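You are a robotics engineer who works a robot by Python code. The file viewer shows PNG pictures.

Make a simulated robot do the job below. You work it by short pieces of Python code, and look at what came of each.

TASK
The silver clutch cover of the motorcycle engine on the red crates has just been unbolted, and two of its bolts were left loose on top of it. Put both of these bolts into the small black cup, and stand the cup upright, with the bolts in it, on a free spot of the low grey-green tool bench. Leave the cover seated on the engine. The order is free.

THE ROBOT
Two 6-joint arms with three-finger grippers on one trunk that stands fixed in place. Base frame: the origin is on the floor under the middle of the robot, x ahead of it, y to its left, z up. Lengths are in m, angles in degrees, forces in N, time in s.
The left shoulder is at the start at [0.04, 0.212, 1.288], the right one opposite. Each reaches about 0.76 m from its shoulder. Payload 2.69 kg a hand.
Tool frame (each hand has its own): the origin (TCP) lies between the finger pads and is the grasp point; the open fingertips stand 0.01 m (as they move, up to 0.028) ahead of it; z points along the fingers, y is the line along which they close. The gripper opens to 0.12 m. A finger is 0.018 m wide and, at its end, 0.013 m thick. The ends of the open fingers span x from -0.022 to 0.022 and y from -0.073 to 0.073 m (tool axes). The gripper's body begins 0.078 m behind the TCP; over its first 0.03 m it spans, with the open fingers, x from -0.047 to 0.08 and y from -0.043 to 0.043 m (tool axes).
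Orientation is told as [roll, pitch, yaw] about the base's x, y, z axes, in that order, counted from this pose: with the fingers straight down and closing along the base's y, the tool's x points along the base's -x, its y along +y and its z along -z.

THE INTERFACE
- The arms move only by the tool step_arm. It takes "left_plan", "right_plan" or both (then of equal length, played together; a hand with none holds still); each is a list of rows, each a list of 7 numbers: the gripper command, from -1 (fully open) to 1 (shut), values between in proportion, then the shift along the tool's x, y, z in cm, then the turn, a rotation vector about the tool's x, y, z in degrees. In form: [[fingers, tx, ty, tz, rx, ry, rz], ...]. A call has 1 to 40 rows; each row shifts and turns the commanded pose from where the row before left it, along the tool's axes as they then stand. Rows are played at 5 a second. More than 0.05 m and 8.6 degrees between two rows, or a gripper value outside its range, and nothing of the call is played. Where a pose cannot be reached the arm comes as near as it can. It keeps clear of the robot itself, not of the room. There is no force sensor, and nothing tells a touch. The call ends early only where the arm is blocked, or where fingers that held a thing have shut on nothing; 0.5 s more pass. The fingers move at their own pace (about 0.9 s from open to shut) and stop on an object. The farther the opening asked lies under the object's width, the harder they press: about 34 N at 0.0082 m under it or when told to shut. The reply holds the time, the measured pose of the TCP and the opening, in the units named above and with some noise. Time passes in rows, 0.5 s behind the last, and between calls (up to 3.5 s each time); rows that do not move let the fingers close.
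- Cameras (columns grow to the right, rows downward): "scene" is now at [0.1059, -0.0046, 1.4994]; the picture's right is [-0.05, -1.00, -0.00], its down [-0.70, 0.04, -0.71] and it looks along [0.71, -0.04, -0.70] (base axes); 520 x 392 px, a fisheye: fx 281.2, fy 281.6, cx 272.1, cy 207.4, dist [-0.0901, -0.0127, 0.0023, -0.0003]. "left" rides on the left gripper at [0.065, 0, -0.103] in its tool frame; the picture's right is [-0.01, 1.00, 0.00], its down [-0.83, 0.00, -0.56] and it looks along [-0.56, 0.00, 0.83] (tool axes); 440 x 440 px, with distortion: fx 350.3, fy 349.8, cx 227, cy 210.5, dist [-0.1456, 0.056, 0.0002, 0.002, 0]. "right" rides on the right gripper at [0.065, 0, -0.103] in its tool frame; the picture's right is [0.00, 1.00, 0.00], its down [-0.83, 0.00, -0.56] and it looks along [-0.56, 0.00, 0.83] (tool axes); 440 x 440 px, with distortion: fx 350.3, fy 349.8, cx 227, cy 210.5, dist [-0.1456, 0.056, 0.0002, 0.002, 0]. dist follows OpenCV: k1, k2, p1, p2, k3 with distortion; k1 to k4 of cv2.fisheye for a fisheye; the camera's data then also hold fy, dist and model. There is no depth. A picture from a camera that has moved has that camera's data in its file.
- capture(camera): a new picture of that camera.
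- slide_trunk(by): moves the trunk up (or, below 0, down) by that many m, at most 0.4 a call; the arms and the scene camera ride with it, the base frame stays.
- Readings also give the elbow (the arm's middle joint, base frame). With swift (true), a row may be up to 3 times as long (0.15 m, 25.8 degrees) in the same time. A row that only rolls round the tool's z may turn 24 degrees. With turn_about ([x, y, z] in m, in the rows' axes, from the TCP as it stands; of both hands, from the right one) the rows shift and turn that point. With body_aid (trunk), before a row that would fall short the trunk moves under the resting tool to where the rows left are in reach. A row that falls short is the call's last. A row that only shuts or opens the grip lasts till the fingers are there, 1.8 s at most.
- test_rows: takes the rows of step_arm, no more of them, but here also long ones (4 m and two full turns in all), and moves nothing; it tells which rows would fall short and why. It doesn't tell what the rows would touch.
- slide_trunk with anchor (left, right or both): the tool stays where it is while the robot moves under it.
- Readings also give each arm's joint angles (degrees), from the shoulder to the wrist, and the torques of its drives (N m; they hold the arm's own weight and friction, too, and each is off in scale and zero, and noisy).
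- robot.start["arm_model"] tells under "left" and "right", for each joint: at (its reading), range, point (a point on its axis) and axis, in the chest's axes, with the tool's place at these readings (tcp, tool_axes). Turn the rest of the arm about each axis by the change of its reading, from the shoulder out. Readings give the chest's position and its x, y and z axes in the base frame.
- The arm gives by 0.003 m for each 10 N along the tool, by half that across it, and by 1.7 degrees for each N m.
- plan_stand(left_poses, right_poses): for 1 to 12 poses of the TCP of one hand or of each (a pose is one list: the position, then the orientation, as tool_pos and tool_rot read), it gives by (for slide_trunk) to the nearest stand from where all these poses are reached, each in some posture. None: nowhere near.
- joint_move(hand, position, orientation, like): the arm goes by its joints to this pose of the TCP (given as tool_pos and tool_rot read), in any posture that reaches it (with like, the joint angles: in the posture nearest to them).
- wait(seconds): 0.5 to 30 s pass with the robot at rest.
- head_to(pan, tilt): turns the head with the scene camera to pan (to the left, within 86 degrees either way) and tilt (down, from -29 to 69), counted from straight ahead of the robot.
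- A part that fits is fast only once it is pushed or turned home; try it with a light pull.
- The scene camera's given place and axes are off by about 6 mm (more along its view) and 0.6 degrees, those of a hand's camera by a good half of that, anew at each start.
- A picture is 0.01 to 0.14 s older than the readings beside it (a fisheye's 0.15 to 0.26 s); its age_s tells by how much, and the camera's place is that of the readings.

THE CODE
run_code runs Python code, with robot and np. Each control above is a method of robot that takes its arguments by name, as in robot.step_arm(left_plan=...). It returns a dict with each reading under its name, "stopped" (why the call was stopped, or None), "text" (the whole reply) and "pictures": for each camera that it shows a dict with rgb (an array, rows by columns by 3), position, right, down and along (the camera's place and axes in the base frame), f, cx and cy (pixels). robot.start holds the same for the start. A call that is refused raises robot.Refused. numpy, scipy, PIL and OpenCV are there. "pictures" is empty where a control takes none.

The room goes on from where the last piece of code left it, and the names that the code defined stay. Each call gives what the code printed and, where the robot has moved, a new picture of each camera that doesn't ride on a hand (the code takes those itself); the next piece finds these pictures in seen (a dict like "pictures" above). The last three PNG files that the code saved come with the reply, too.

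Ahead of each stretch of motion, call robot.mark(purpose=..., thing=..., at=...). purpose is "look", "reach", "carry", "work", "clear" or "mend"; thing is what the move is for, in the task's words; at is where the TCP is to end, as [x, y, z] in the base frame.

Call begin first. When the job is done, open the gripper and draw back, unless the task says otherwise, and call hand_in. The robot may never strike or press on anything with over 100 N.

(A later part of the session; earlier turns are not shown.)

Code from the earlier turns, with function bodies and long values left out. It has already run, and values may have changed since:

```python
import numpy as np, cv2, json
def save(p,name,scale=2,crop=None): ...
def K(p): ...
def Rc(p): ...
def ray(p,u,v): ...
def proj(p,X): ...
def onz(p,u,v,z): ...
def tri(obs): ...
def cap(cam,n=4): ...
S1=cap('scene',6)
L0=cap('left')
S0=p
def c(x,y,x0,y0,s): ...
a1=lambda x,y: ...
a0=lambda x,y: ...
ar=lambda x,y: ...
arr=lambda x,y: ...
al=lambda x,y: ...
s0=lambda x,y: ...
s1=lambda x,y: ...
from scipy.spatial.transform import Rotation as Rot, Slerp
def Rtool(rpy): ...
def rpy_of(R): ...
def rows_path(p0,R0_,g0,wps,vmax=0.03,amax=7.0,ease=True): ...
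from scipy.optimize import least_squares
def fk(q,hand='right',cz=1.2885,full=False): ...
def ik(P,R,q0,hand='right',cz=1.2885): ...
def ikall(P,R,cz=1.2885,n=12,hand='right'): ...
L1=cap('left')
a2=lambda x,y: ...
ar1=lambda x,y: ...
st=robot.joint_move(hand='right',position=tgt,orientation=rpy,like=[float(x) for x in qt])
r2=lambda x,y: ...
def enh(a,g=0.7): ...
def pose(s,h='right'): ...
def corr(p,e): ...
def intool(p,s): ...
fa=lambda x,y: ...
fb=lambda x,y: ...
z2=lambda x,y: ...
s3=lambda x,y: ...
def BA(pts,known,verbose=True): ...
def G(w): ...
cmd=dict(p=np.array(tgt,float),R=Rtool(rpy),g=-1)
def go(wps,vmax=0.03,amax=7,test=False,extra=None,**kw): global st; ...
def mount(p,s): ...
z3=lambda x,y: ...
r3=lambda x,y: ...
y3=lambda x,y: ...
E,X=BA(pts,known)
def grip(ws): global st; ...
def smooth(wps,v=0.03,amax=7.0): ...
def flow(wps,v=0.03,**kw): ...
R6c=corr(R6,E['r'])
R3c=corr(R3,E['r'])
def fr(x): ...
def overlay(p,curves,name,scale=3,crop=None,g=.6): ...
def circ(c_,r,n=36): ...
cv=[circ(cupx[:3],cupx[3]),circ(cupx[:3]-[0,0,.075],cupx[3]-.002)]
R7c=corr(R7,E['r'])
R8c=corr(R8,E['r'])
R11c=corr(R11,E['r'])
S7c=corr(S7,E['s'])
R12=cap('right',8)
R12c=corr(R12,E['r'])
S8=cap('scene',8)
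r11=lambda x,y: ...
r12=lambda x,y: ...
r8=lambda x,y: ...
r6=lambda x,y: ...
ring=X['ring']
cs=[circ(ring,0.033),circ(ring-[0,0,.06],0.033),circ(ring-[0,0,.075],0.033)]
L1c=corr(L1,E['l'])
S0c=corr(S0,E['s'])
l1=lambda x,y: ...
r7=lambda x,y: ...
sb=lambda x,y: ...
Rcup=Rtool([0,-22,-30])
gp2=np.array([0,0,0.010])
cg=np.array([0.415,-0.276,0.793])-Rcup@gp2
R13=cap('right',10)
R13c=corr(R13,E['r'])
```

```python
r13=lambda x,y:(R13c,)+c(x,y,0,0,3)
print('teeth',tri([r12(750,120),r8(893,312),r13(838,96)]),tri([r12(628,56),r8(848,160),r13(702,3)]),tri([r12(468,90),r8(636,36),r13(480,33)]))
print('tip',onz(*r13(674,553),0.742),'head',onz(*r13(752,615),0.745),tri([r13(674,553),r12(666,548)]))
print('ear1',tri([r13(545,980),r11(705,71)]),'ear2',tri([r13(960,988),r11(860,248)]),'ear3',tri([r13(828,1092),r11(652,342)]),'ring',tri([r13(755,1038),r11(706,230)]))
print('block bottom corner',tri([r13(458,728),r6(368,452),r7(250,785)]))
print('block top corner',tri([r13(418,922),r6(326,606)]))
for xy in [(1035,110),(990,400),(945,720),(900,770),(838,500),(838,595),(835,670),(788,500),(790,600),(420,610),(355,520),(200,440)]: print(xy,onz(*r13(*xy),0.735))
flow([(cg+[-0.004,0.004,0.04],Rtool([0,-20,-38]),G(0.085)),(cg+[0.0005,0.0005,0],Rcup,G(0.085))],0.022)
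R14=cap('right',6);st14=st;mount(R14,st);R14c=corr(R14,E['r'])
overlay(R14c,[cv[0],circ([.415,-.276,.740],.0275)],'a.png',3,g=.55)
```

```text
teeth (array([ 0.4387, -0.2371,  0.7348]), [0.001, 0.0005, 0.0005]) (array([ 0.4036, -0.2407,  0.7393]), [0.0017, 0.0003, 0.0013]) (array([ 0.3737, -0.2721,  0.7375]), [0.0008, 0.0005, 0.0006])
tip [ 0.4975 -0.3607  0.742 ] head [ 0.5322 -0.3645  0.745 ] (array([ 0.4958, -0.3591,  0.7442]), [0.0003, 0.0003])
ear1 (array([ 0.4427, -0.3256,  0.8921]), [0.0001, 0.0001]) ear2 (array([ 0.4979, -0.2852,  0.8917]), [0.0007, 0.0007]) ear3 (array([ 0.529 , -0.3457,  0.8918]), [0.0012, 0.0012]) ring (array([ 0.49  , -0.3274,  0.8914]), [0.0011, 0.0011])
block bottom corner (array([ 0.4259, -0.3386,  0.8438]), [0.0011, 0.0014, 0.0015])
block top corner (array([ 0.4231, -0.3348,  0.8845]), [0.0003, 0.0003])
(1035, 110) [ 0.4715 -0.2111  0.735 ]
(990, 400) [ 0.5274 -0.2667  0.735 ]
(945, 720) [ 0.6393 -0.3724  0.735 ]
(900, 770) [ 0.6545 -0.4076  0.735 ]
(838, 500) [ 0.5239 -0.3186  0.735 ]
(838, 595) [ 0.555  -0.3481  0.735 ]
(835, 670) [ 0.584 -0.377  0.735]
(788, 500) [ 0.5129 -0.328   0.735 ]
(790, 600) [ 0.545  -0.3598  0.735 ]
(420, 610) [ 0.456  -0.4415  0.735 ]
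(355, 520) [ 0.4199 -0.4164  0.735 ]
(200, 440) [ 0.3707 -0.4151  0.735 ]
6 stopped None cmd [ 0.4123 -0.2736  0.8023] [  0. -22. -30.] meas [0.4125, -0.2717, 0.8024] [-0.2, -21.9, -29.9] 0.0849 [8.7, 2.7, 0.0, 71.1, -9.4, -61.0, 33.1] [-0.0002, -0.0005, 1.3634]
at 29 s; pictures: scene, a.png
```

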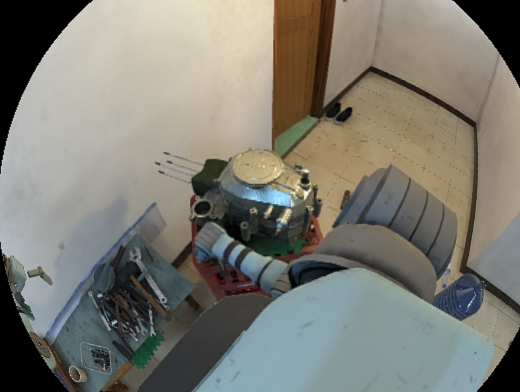

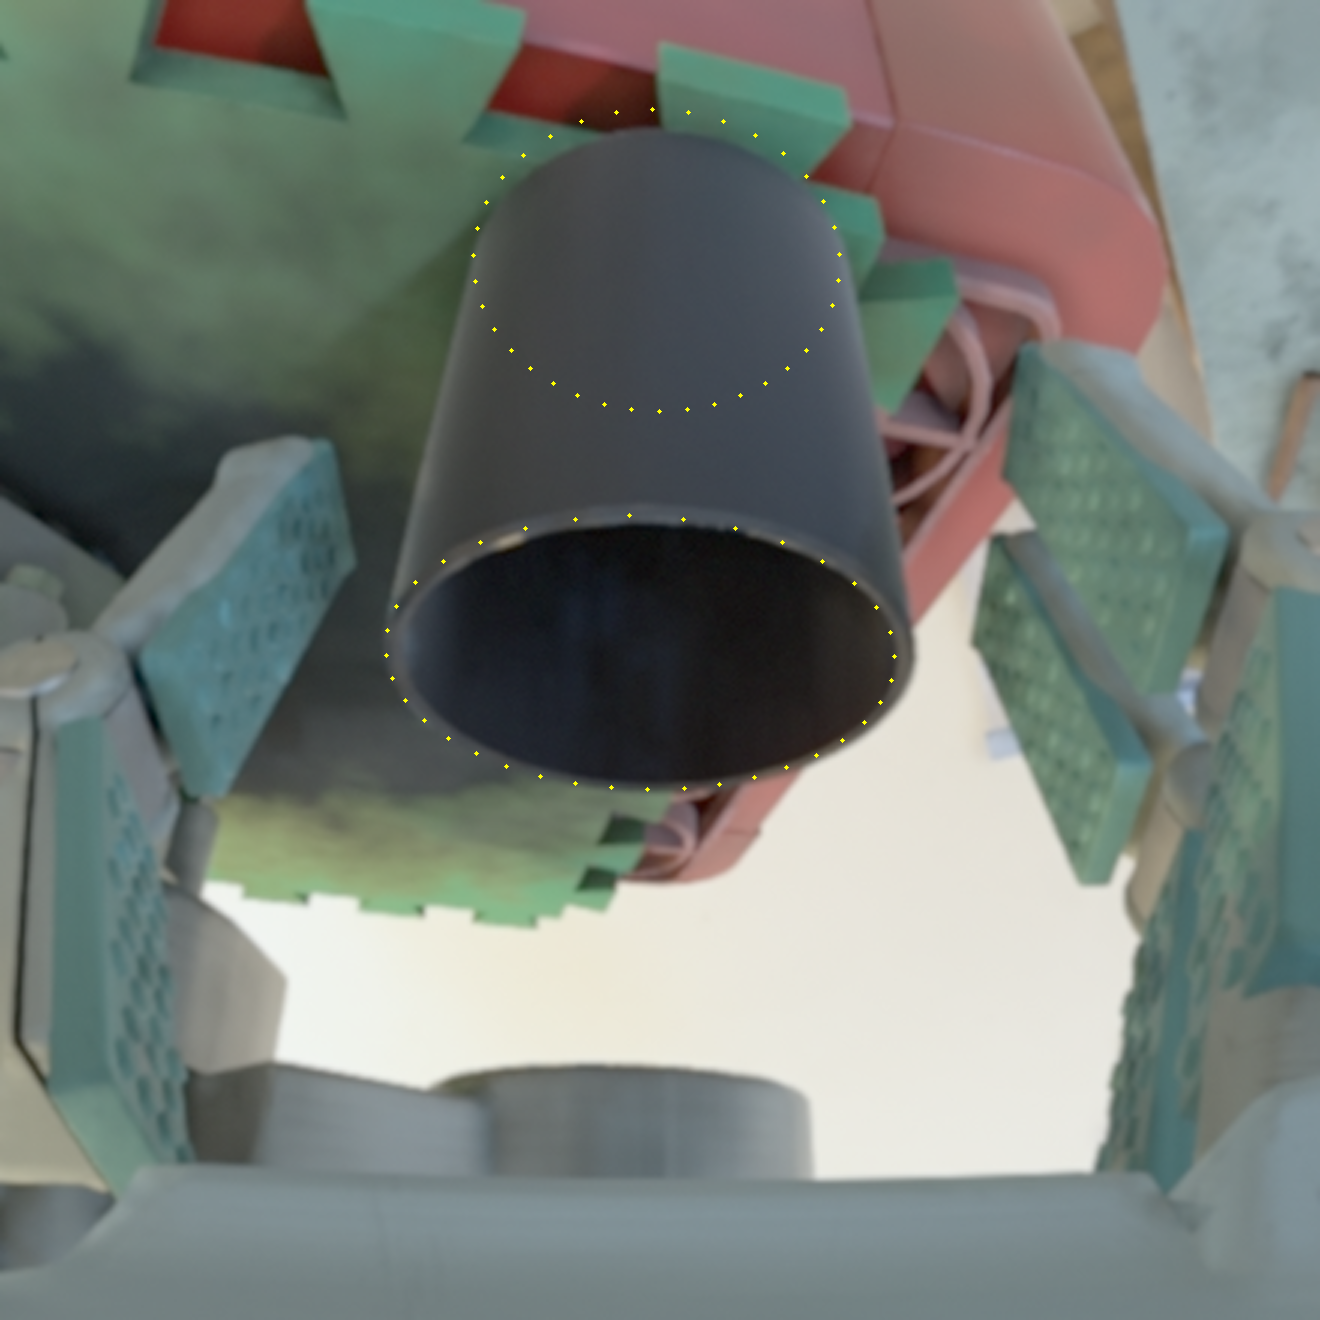

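```python
go([(cmd['p']-0.0015*Rcup[:,1],Rcup,G(0.066)),(cmd['p']-0.0015*Rcup[:,1],Rcup,G(0.047))])
R15_=cap('right',4);st15=st;mount(R15_,st);R15c=corr(R15_,E['r'])
overlay(R15c,[circ([.415,-.276,.811],.029),circ([.415,-.276,.743],.027)],'a.png',2,g=.55)
gh=cmd['g'];p0=cmd['p'].copy()
Rb=Rtool([0,-22,0])
wpc=[(p0+[0,0.003,0.018],Rcup,gh),(p0+[0.005,0.05,0.036],Rtool([0,-22,-24]),gh),([0.45,-0.16,0.845],Rtool([0,-22,-10]),gh),([0.51,-0.118,0.845],Rb,gh)]
flow(wpc,0.025,test=True)
```

```text
2 stopped None cmd [ 0.4115 -0.2749  0.8023] [  0. -22. -30.] meas [0.4129, -0.2744, 0.8033] [0.1, -22.1, -30.0] 0.0564 [8.5, 3.1, 0.0, 71.3, -8.7, -60.7, 33.0] [-0.0003, -0.0006, 1.3634]
11 right hand would fall short: row 8, 9, 10, 11 (row 8: the arm would meet the robot's body; short by 0.015 m and 2.0 degrees; another posture of the arm reaches the last pose; with body_aid the robot looks for a place from which the rows are in reach)
at 30 s; pictures: scene, a.png
```

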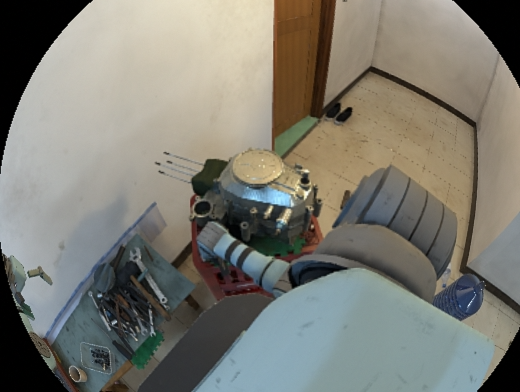

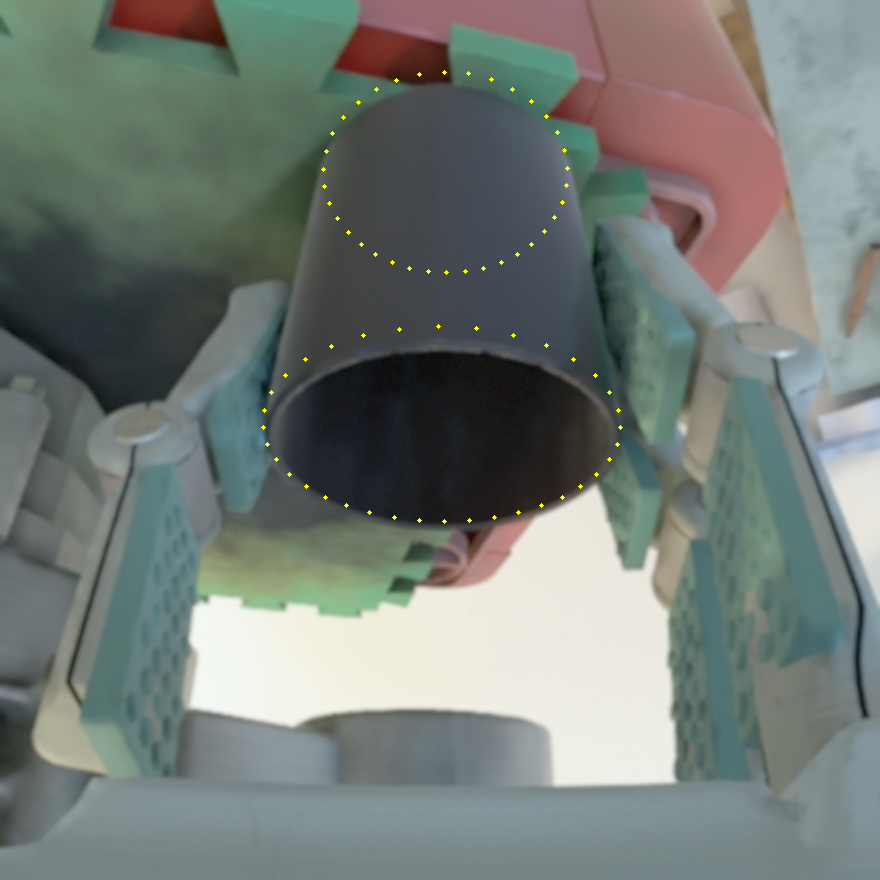

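```python
for end,yaw in [([0.50,-0.14,0.85],0),([0.51,-0.13,0.86],10),([0.53,-0.12,0.88],10),([0.54,-0.12,0.90],15),([0.55,-0.12,0.93],15),([0.55,-0.12,0.93],25)]:
    Rb_=Rtool([0,-22,yaw])
    print(end,yaw,ik(np.array(end),Rb_,[20,0,0,60,0,-60,0],cz=1.3634)[0].round(0),end=' ')
    flow([(p0+[0,0.003,0.018],Rcup,gh),(p0+[0.015,0.055,0.04],Rtool([0,-22,-24]),gh),([0.475,-0.17,(0.845+end[2])/2],Rtool([0,-22,-8]),gh),(end,Rb_,gh)],0.025,test=True)
for yaw in (0,10,20):
    print(robot.plan_stand(right_poses=[[0.556,-0.12,0.589,0,-22,yaw],[0.556,-0.12,0.68,0,-22,yaw]])['text'])
print(robot.plan_stand(right_poses=[[0.555,-0.345,0.77,-68,0,5]])['text'],robot.plan_stand(right_poses=[[0.555,-0.345,0.77,-68,0,5],[0.47,-0.34,0.77,-68,0,0],[0.44,-0.30,0.77,-68,0,-20]])['text'])
```

```text
[0.5, -0.14, 0.85] 0 [ 25.  -9.   0.  58. -11. -61.   6.] 10 every row is in reach
[0.51, -0.13, 0.86] 10 [ 27.  -9.   0.  57.  -5. -62.  -6.] 11 every row is in reach
[0.53, -0.12, 0.88] 10 [ 32. -10.   0.  53.  -6. -63.  -5.] 12 every row is in reach
[0.54, -0.12, 0.9] 15 [ 34.  -9.   0.  55.  -3. -67. -11.] 12 every row is in reach
[0.55, -0.12, 0.93] 15 [ 36.  -9.   0.  58.  -3. -72. -11.] 13 every row is in reach
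[0.55, -0.12, 0.93] 25 [ 37.  -7.   0.  57.   2. -73. -22.] 14 every row is in reach
by: -0.4
by: -0.4
by: -0.4
by: None by: None
at 30 s; pictures: scene
```

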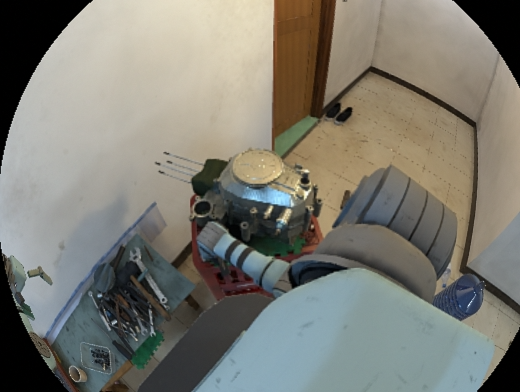

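```python
for cz in (1.03,0.96,0.90):
  for yaw in (0,5,10,15):
    R_=Rtool([-68,0,yaw]);P_=np.array([0.538,-0.376,0.745])-R_@[0.022,0.013,0.028]
    print(cz,yaw,P_,ikall(P_,R_,cz=cz,n=8))
```

```text
1.03 0 [ 0.56   -0.3549  0.7675] []
1.03 5 [ 0.5581 -0.3531  0.7675] [[65.0, -7.0, 0.0, 12.0, -71.0, -87.0, 13.0], [65.0, -7.0, 0.0, 12.0, 109.0, 87.0, -167.0]]
1.03 10 [ 0.556  -0.3514  0.7675] [[51.0, -7.0, 0.0, 42.0, -72.0, -87.0, -4.0]]
1.03 15 [ 0.5538 -0.3499  0.7675] [[44.0, -7.0, 0.0, 55.0, -72.0, -84.0, -12.0], [44.0, -7.0, 0.0, 55.0, 108.0, 84.0, 168.0]]
0.96 0 [ 0.56   -0.3549  0.7675] [[73.0, -6.0, 0.0, 12.0, -69.0, -94.0, 7.0], [73.0, -7.0, 0.0, 11.0, 111.0, 94.0, -172.0]]
0.96 5 [ 0.5581 -0.3531  0.7675] [[58.0, -7.0, 0.0, 43.0, -72.0, -95.0, -10.0], [58.0, -7.0, 0.0, 43.0, 108.0, 95.0, 170.0]]
0.96 10 [ 0.556  -0.3514  0.7675] [[52.0, -8.0, 0.0, 56.0, -72.0, -92.0, -19.0], [52.0, -8.0, 0.0, 56.0, 108.0, 92.0, 161.0]]
0.96 15 [ 0.5538 -0.3499  0.7675] [[47.0, -8.0, 0.0, 66.0, -71.0, -89.0, -25.0], [47.0, -8.0, 0.0, 66.0, 109.0, 89.0, 155.0]]
0.9 0 [ 0.56   -0.3549  0.7675] [[70.0, -7.0, 0.0, 33.0, -72.0, -100.0, -10.0], [70.0, -7.0, 0.0, 33.0, 108.0, 100.0, 170.0]]
0.9 5 [ 0.5581 -0.3531  0.7675] [[62.0, -8.0, 0.0, 50.0, -73.0, -98.0, -20.0], [62.0, -8.0, 0.0, 50.0, 107.0, 98.0, 160.0]]
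0.9 10 [ 0.556  -0.3514  0.7675] [[57.0, -8.0, 0.0, 61.0, -73.0, -95.0, -28.0], [57.0, -8.0, 0.0, 61.0, 107.0, 95.0, 152.0]]
0.9 15 [ 0.5538 -0.3499  0.7675] [[52.0, -8.0, 0.0, 70.0, -71.0, -93.0, -34.0], [52.0, -8.0, 0.0, 71.0, 109.0, 93.0, 145.0]]
at 30 s; pictures: none, as the robot has not moved
```

```python
for yaw in (5,10,15,25):
    R_=Rtool([-68,0,yaw]);P_=np.array([0.538,-0.376,0.745])-R_@[0.022,0.013,0.028]
    print(yaw,robot.plan_stand(right_poses=[list(map(float,P_))+[-68,0,yaw]])['text'])
Rb=Rtool([0,-22,10])
robot.mark(purpose='carry',thing='small black cup to a free spot of the tool bench',at=[0.556,-0.12,0.589])
flow([(p0+[0,0.003,0.018],Rcup,gh),(p0+[0.012,0.06,0.04],Rtool([0,-22,-24]),gh),([0.475,-0.165,0.86],Rtool([0,-22,-8]),gh),([0.535,-0.12,0.87],Rb,gh)],0.025)
R16=cap('right',6);st16=st;mount(R16,st);R16c=corr(R16,E['r']);S9=cap('scene',6);S9['cam']='s';L3=cap('left',4);L3['cam']='l'
save(enh(R16,.55),'a.png',3);save(enh(S9,.6),'b.png',7,(120,170,290,320));save(L3,'c.png',2)
```

```text
5 by: None
10 by: -0.4
15 by: -0.4
25 by: -0.4
12 stopped None cmd [ 0.535 -0.12   0.87 ] [  0. -22.  10.] meas [0.5364, -0.1199, 0.8706] [-0.2, -21.9, 9.7] 0.0564 [33.9, -9.6, 0.0, 46.9, -6.9, -59.3, -3.6] [-0.0, -0.0004, 1.3634]
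at 33 s; pictures: scene, a.png, b.png, c.png
```

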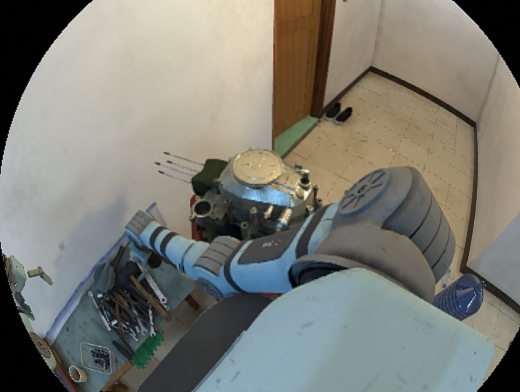

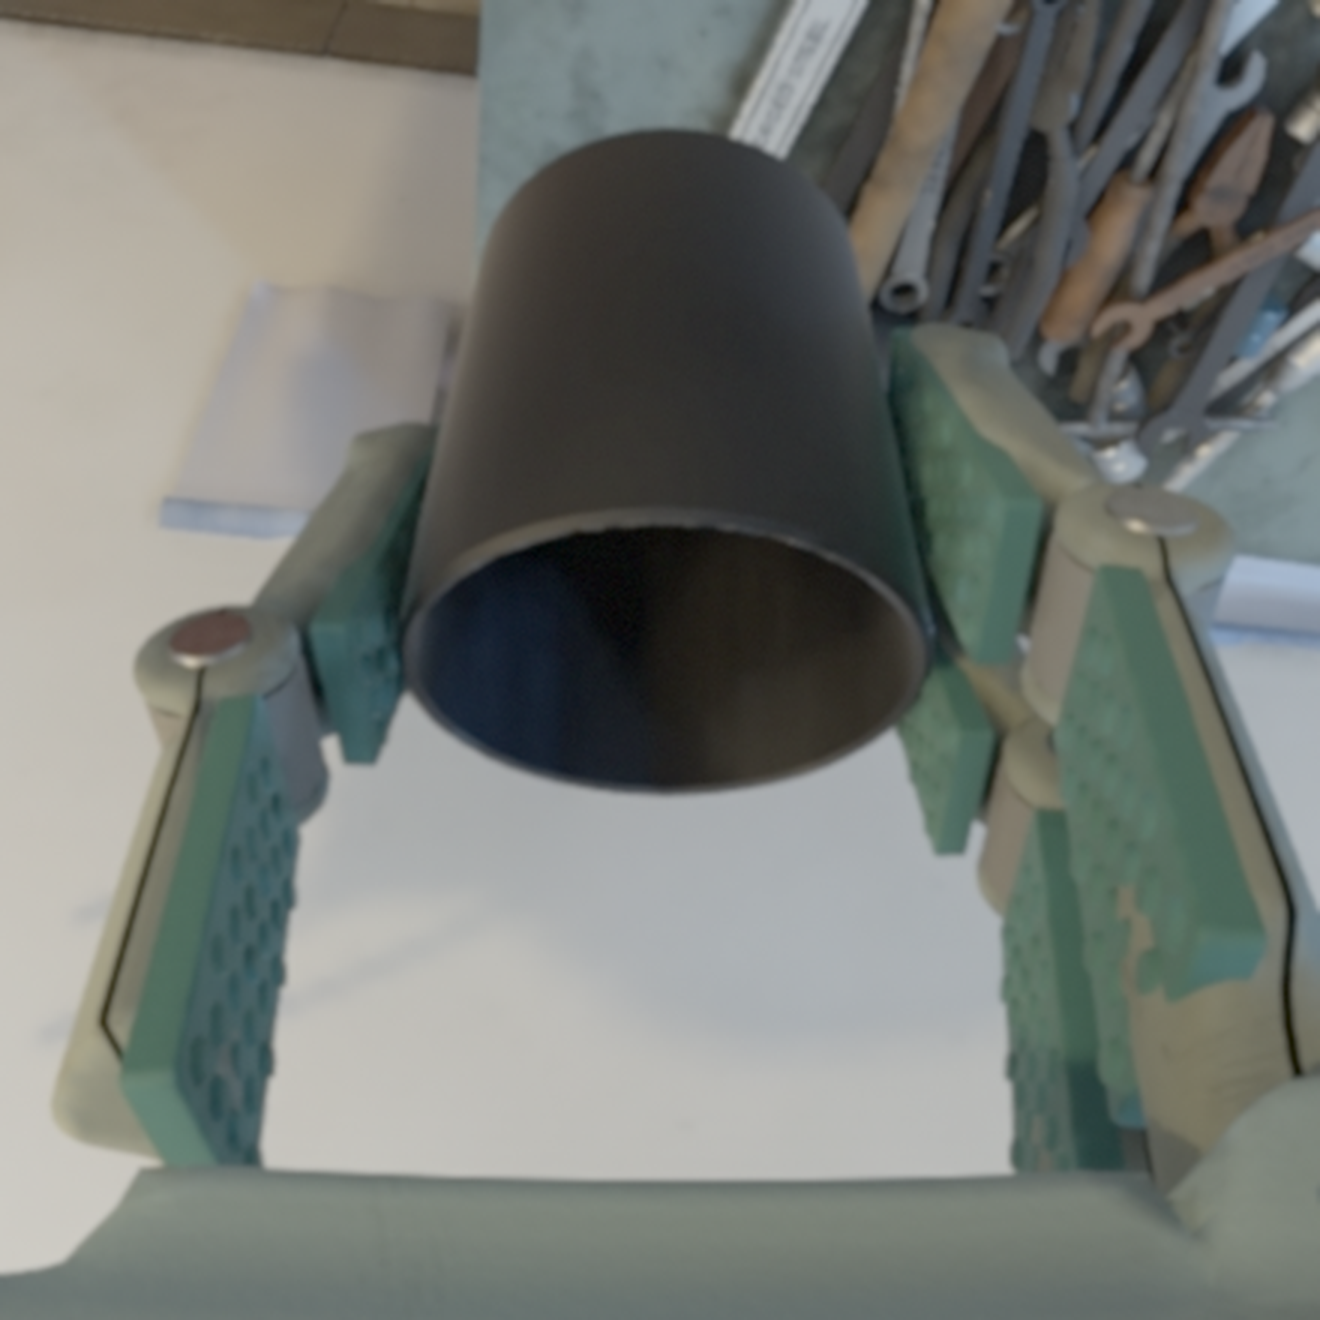

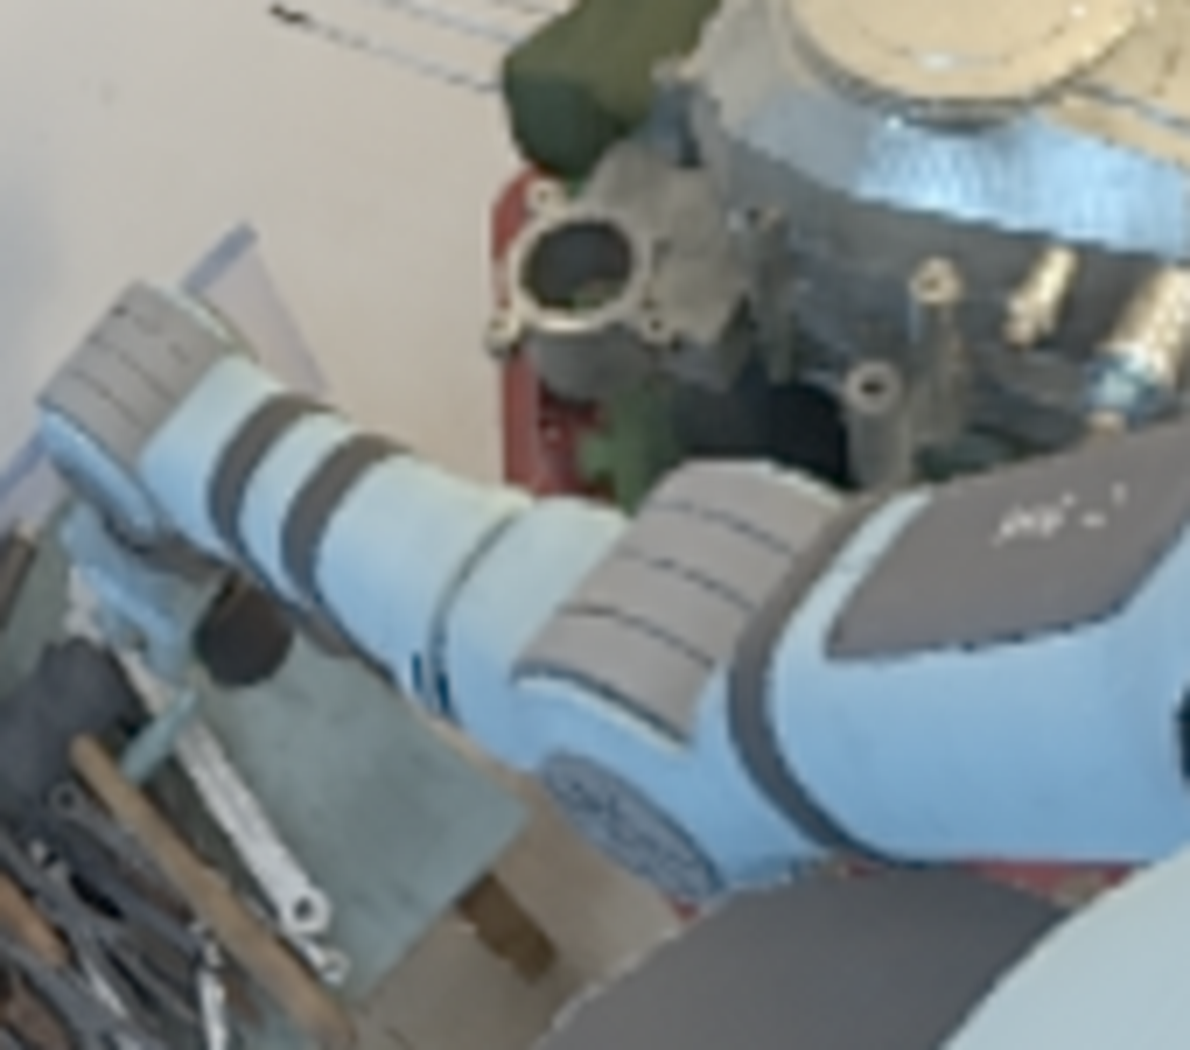

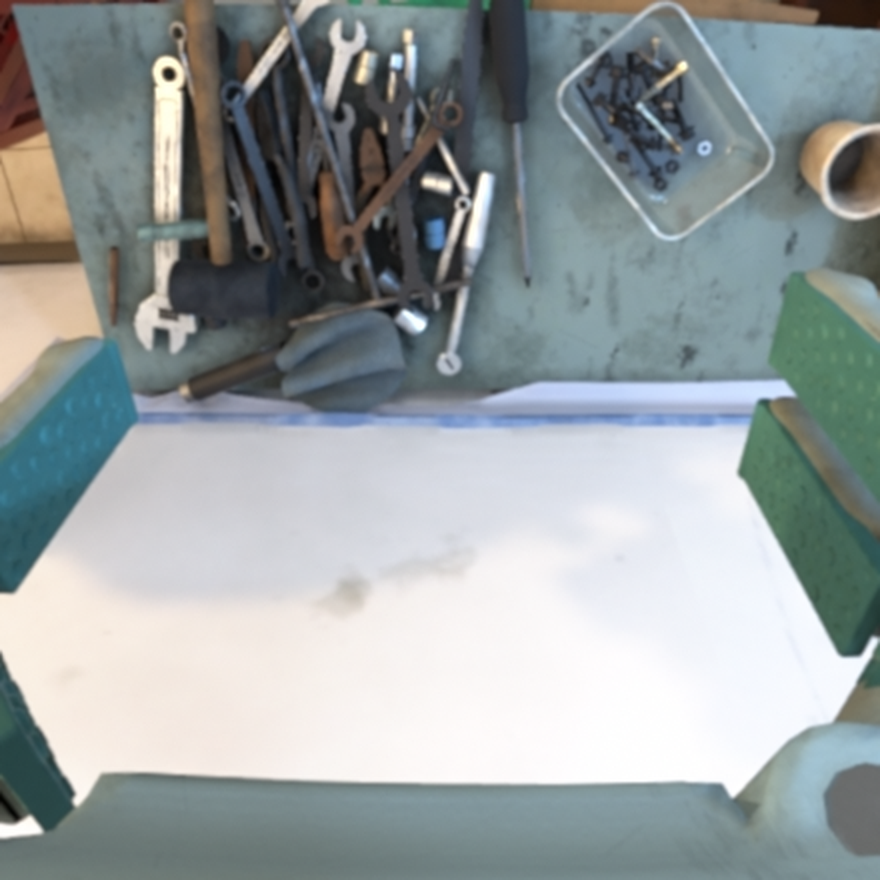

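```python
st=robot.slide_trunk(by=-0.22);print(st['stopped'],st['right_tool_pos'],st['right_tool_rot'],st['chest position'],st['left_tool_pos'])
st=robot.slide_trunk(by=-0.18,anchor='right');print(st['text'])
cmd.update(p=pose(st)[0],R=pose(st)[1])
R17=cap('right',6);st17=st;mount(R17,st);R17c=corr(R17,E['r']);S10=cap('scene',6);S10c=corr(S10,E['s'])
save(enh(R17,.55),'a.png',3);save(enh(S10,.7),'b.png',3)
```

```text
None [0.5368, -0.1201, 0.6514] [-0.2, -21.9, 9.7] [0.0004, -0.0006, 1.1429] [0.552, 0.2111, 0.8815]
t: 38.8
left_tool_pos: [0.552, 0.2122, 0.7007]
left_tool_rot: [0.0, 0.1, 0.0]
left_grip_width: 0.1197
left_joint angles: [65.4, 0.0, 0.0, 44.7, 0.0, -110.1, 0.0]
left_joint torques: [14.87, -0.03, 0.39, 5.41, 0.09, -0.02, 0.06]
left_elbow: [0.3168, 0.2121, 0.867]
right_tool_pos: [0.537, -0.1201, 0.6519]
right_tool_rot: [-0.2, -22.1, 9.8]
right_grip_width: 0.0564
right_joint angles: [37.8, -13.2, 0.0, 83.9, -9.4, -99.9, -7.0]
right_joint torques: [7.61, -3.38, 0.79, 3.35, 0.1, 0.71, 0.19]
right_elbow: [0.2381, -0.1421, 0.7554]
trunk travel left (down, up): [-0.09, 0.407]
chest position: [0.001, 0.0002, 0.9626]
chest axes: [[1.0, 0.0, -0.0003], [0.0, 1.0, -0.0001], [0.0003, 0.0001, 1.0]]
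head pan, tilt: [-54.9, 54.9]
at 39 s; pictures: scene, a.png, b.png
```

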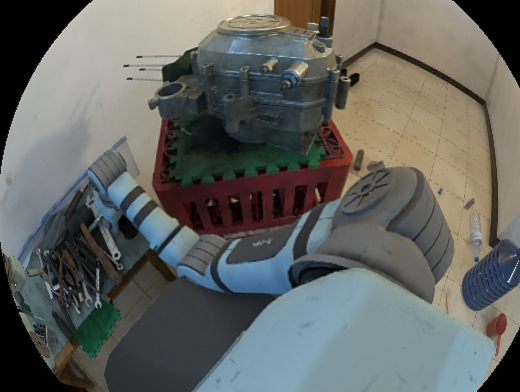

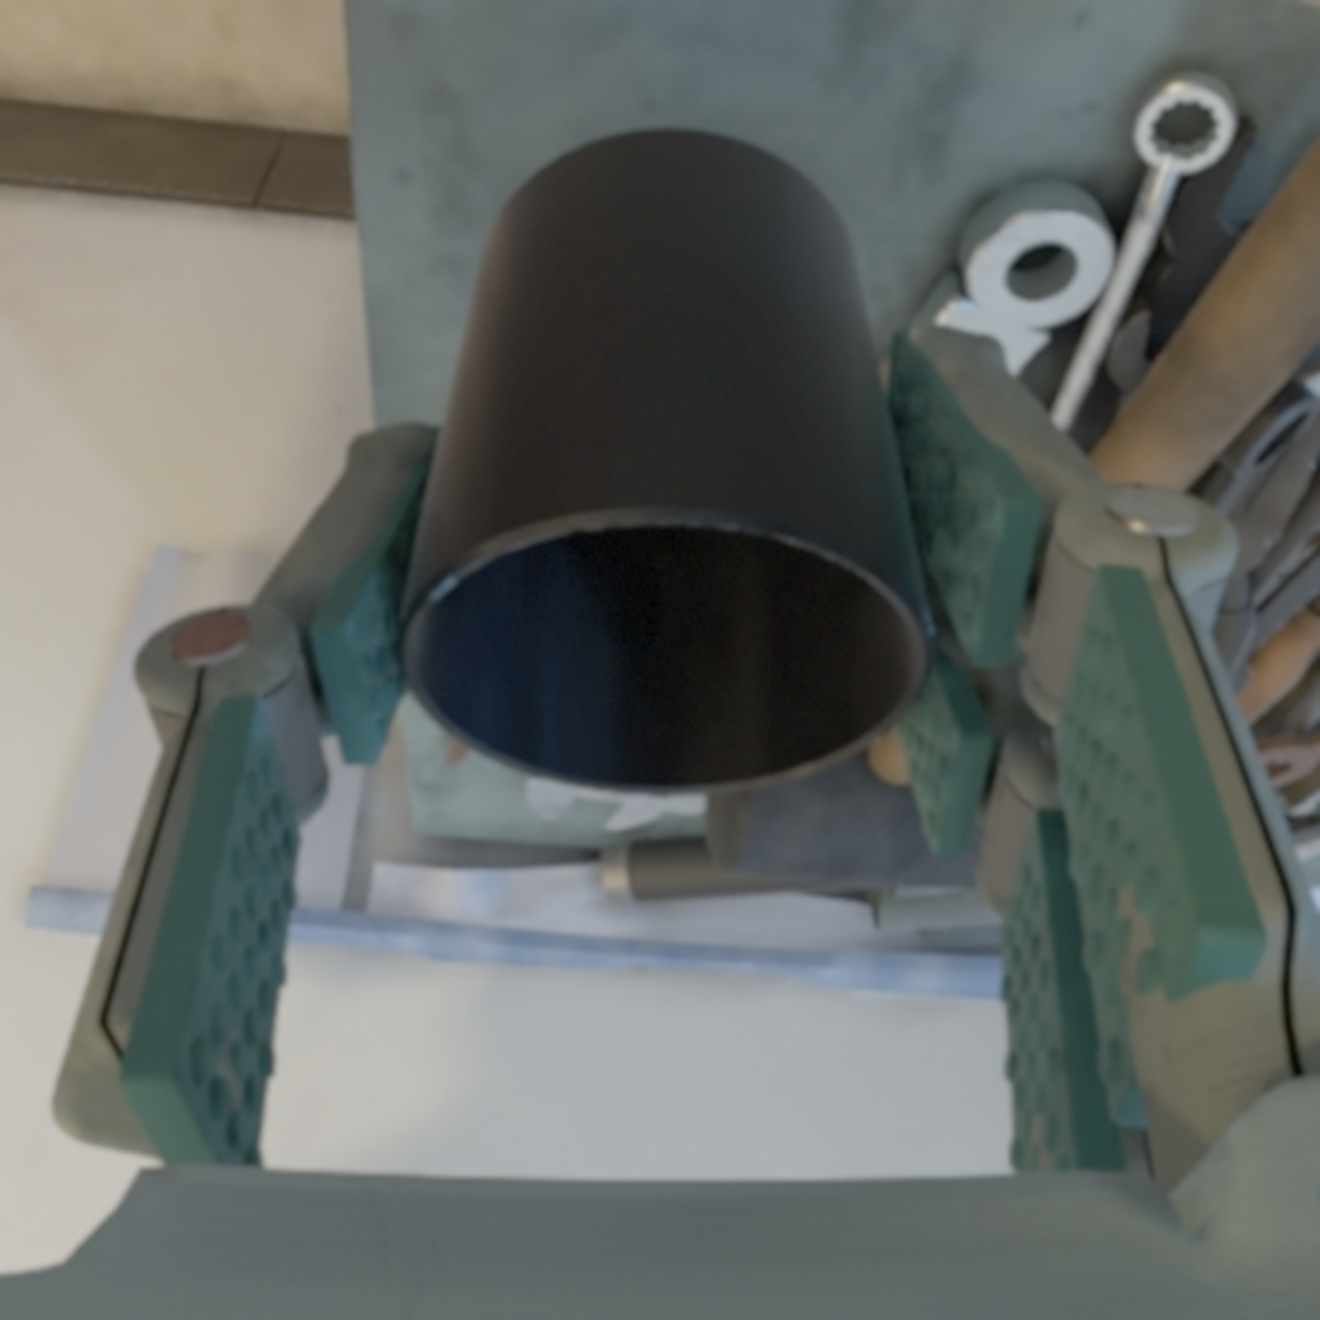

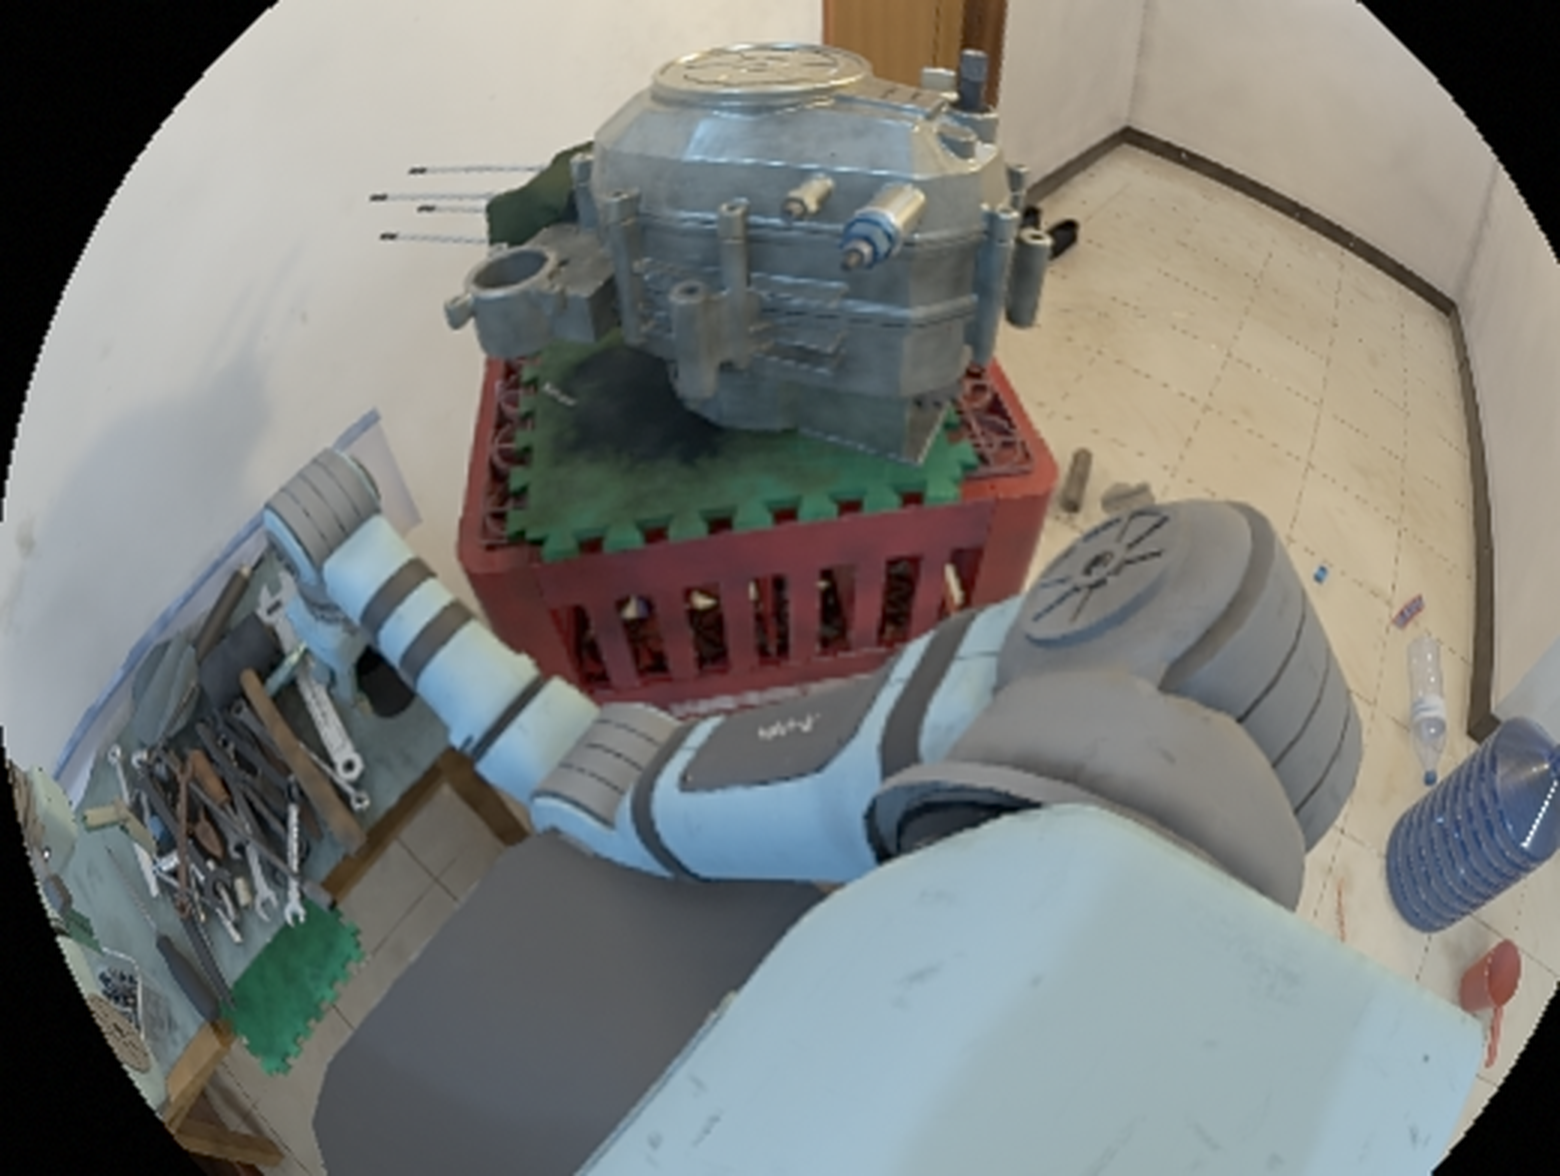

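```python
r17=lambda x,y:(R17c,)+c(x,y,0,0,3);s10=lambda x,y:(S10c,)+c(x,y,0,0,3)
W=tri([r6(1282,112),l1(169,74),(R3c,)+c(448,876,365,0,10),r17(1042,270),s10(349,766)]);print('wr',W)
o,d=ray(*r17(1040,183));top=onz(*r17(1040,210),W[0][2]);t=(top[0]-o[0])/d[0];print('wrench foot',o+t*d)
for z in (.525,.53,.535): print(z,'edge',onz(*r17(352,130),z),onz(*r17(373,410),z),onz(*r6(958,100),z),onz(*l1(45,125),z))
print('spot',onz(*r17(403,175),.53),(proj(R6c,onz(*r17(403,175),.53))+.5)*3)
def fitcup(pc,rimpx,botpx,x0,fix):
    def f(x):
        c0=x[:3];ax=Rot.from_rotvec([x[3],x[4],0]).as_matrix();res=[]
        for px,cc,r_ in ((rimpx,c0,x[5]),(botpx,c0-ax[:,2]*x[7],x[6])):
            U=proj(pc,(circ([0,0,0],r_,1440))@ax.T+cc)
            res+=[np.min(np.linalg.norm(U-c(*q_,0,0,3),axis=1)) for q_ in px]
        return np.r_[res,[(x[i]-x0[i])/s_ for i,s_ in fix.items()]]
    s_=least_squares(f,x0,x_scale=[.001]*3+[.01]*2+[.001]*3);return s_.x,s_.fun.round(1)
xa,e=fitcup(R14c,[(388,640),(915,655),(640,505),(650,788),(480,535),(820,553),(480,752),(820,757)],[(660,128),(540,170),(775,160),(835,225),(485,222)],np.array([.415,-.276,.811,0,0,.029,.027,.068]),{3:.001,4:.001,5:.0003});print(xa,e)
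xb,e=fitcup(R17c,[(403,660),(934,650),(660,508),(665,796),(500,537),(830,545),(500,762),(830,768)],[(668,129),(545,170),(780,160),(840,222),(495,222)],np.r_[.54,-.12,.66,0,0,xa[5:]],{5:.00005,6:.00005,7:.00005});print(xb,np.degrees(xb[3:5]),e)
```

```text
wr (array([ 0.5572, -0.0426,  0.5438]), [0.0012, 0.0009, 0.0028, 0.0021, 0.002])
wrench foot [ 0.5463 -0.0452  0.5338]
0.525 edge [ 0.5631 -0.1819  0.525 ] [ 0.6423 -0.1823  0.525 ] [ 0.5276 -0.1794  0.525 ] [ 0.5978 -0.1811  0.525 ]
0.53 edge [ 0.56   -0.1807  0.53  ] [ 0.6372 -0.181   0.53  ] [ 0.5254 -0.1801  0.53  ] [ 0.597  -0.1782  0.53  ]
0.535 edge [ 0.557  -0.1795  0.535 ] [ 0.6321 -0.1798  0.535 ] [ 0.5232 -0.1809  0.535 ] [ 0.5962 -0.1753  0.535 ]
spot [ 0.5688 -0.171   0.53  ] [[986.2887 185.823 ]]
[ 0.4164 -0.2761  0.8096  0.0003 -0.0001  0.029   0.0281  0.0657] [ 0.2  1.2  0.7  0.5  0.9  2.6  0.1  0.5  0.5  1.7  0.6  0.1  0.4  0.3
 -0.1 -0. ]
[ 0.5415 -0.1193  0.6604 -0.004  -0.0123  0.029   0.0281  0.0657] [-0.2299 -0.7045] [ 0.4  1.   0.3  0.1  0.8  1.3  0.5  0.5  0.6  0.3  0.1  1.   0.4  0.
 -0.   0. ]
at 39 s; pictures: none, as the robot has not moved
```

```python
Rb=Rtool([0,-21.5,10])
flow([([0.549,-0.122,0.61],Rb,gh),([0.55,-0.122,0.5878],Rb,gh)],0.016)
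print(st['right_joint torques'])
R18=cap('right',6);st18=st;mount(R18,st);R18c=corr(R18,E['r']);L4=cap('left',4)
save(enh(R18,.55),'a.png',2)
```

```text
7 stopped None cmd [ 0.55   -0.122   0.5878] [ -0.  -21.5  10. ] meas [0.5492, -0.1216, 0.5958] [0.1, -22.1, 10.1] 0.0564 [36.8, -10.9, 0.0, 71.4, -6.6, -86.7, -6.2] [-0.0014, 0.0009, 0.9616]
[2.04, -2.11, 1.34, -0.48, -0.16, -1.79, 0.15]
at 40 s; pictures: scene, a.png
```

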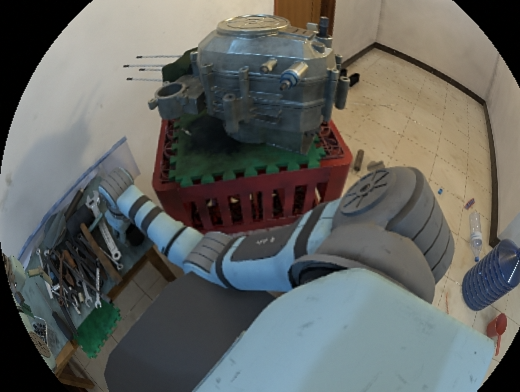

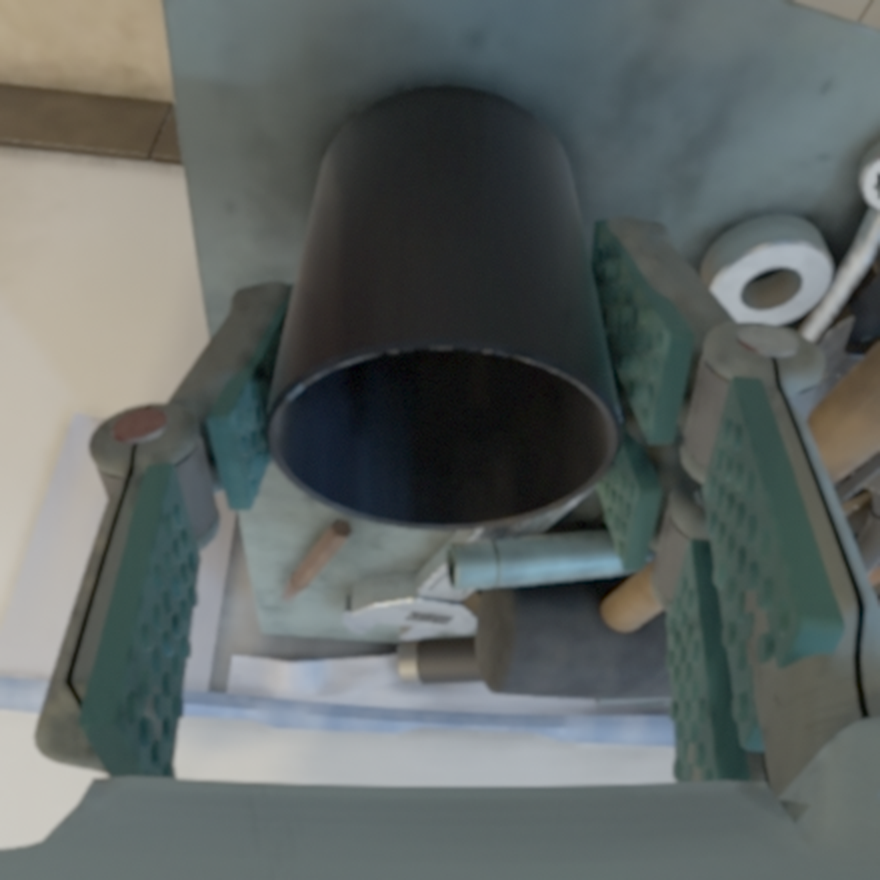

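```python
robot.mark(purpose='clear',thing='small black cup on the tool bench',at=[0.535,-0.122,0.675])
pp=np.array([0.5495,-0.122,0.595])
go([(pp,Rb,gh),(pp,Rb,G(0.064)),(pp,Rb,G(0.08))])
flow([([0.535,-0.122,0.675],Rb,G(0.08))],0.025)
R19=cap('right',6);st19=st;mount(R19,st);R19c=corr(R19,E['r']);S11=cap('scene',8);S11c=corr(S11,E['s'])
save(enh(R19,.55),'a.png',3);save(enh(S11,.6),'b.png',8,(135,50,275,200))
```

```text
3 stopped None cmd [ 0.5495 -0.122   0.595 ] [  0.  -21.5  10. ] meas [0.547, -0.1211, 0.593] [0.3, -21.5, 10.1] 0.0803 [36.8, -11.0, 0.0, 71.7, -6.5, -87.4, -6.1] [-0.0004, 0.0009, 0.9621]
6 stopped None cmd [ 0.535 -0.122  0.675] [ -0.  -21.5  10. ] meas [0.5341, -0.122, 0.6733] [0.3, -21.5, 10.1] 0.0803 [40.0, -12.8, 0.0, 85.7, -8.3, -104.5, -7.4] [-0.0004, 0.0009, 0.9621]
at 43 s; pictures: scene, a.png, b.png
```

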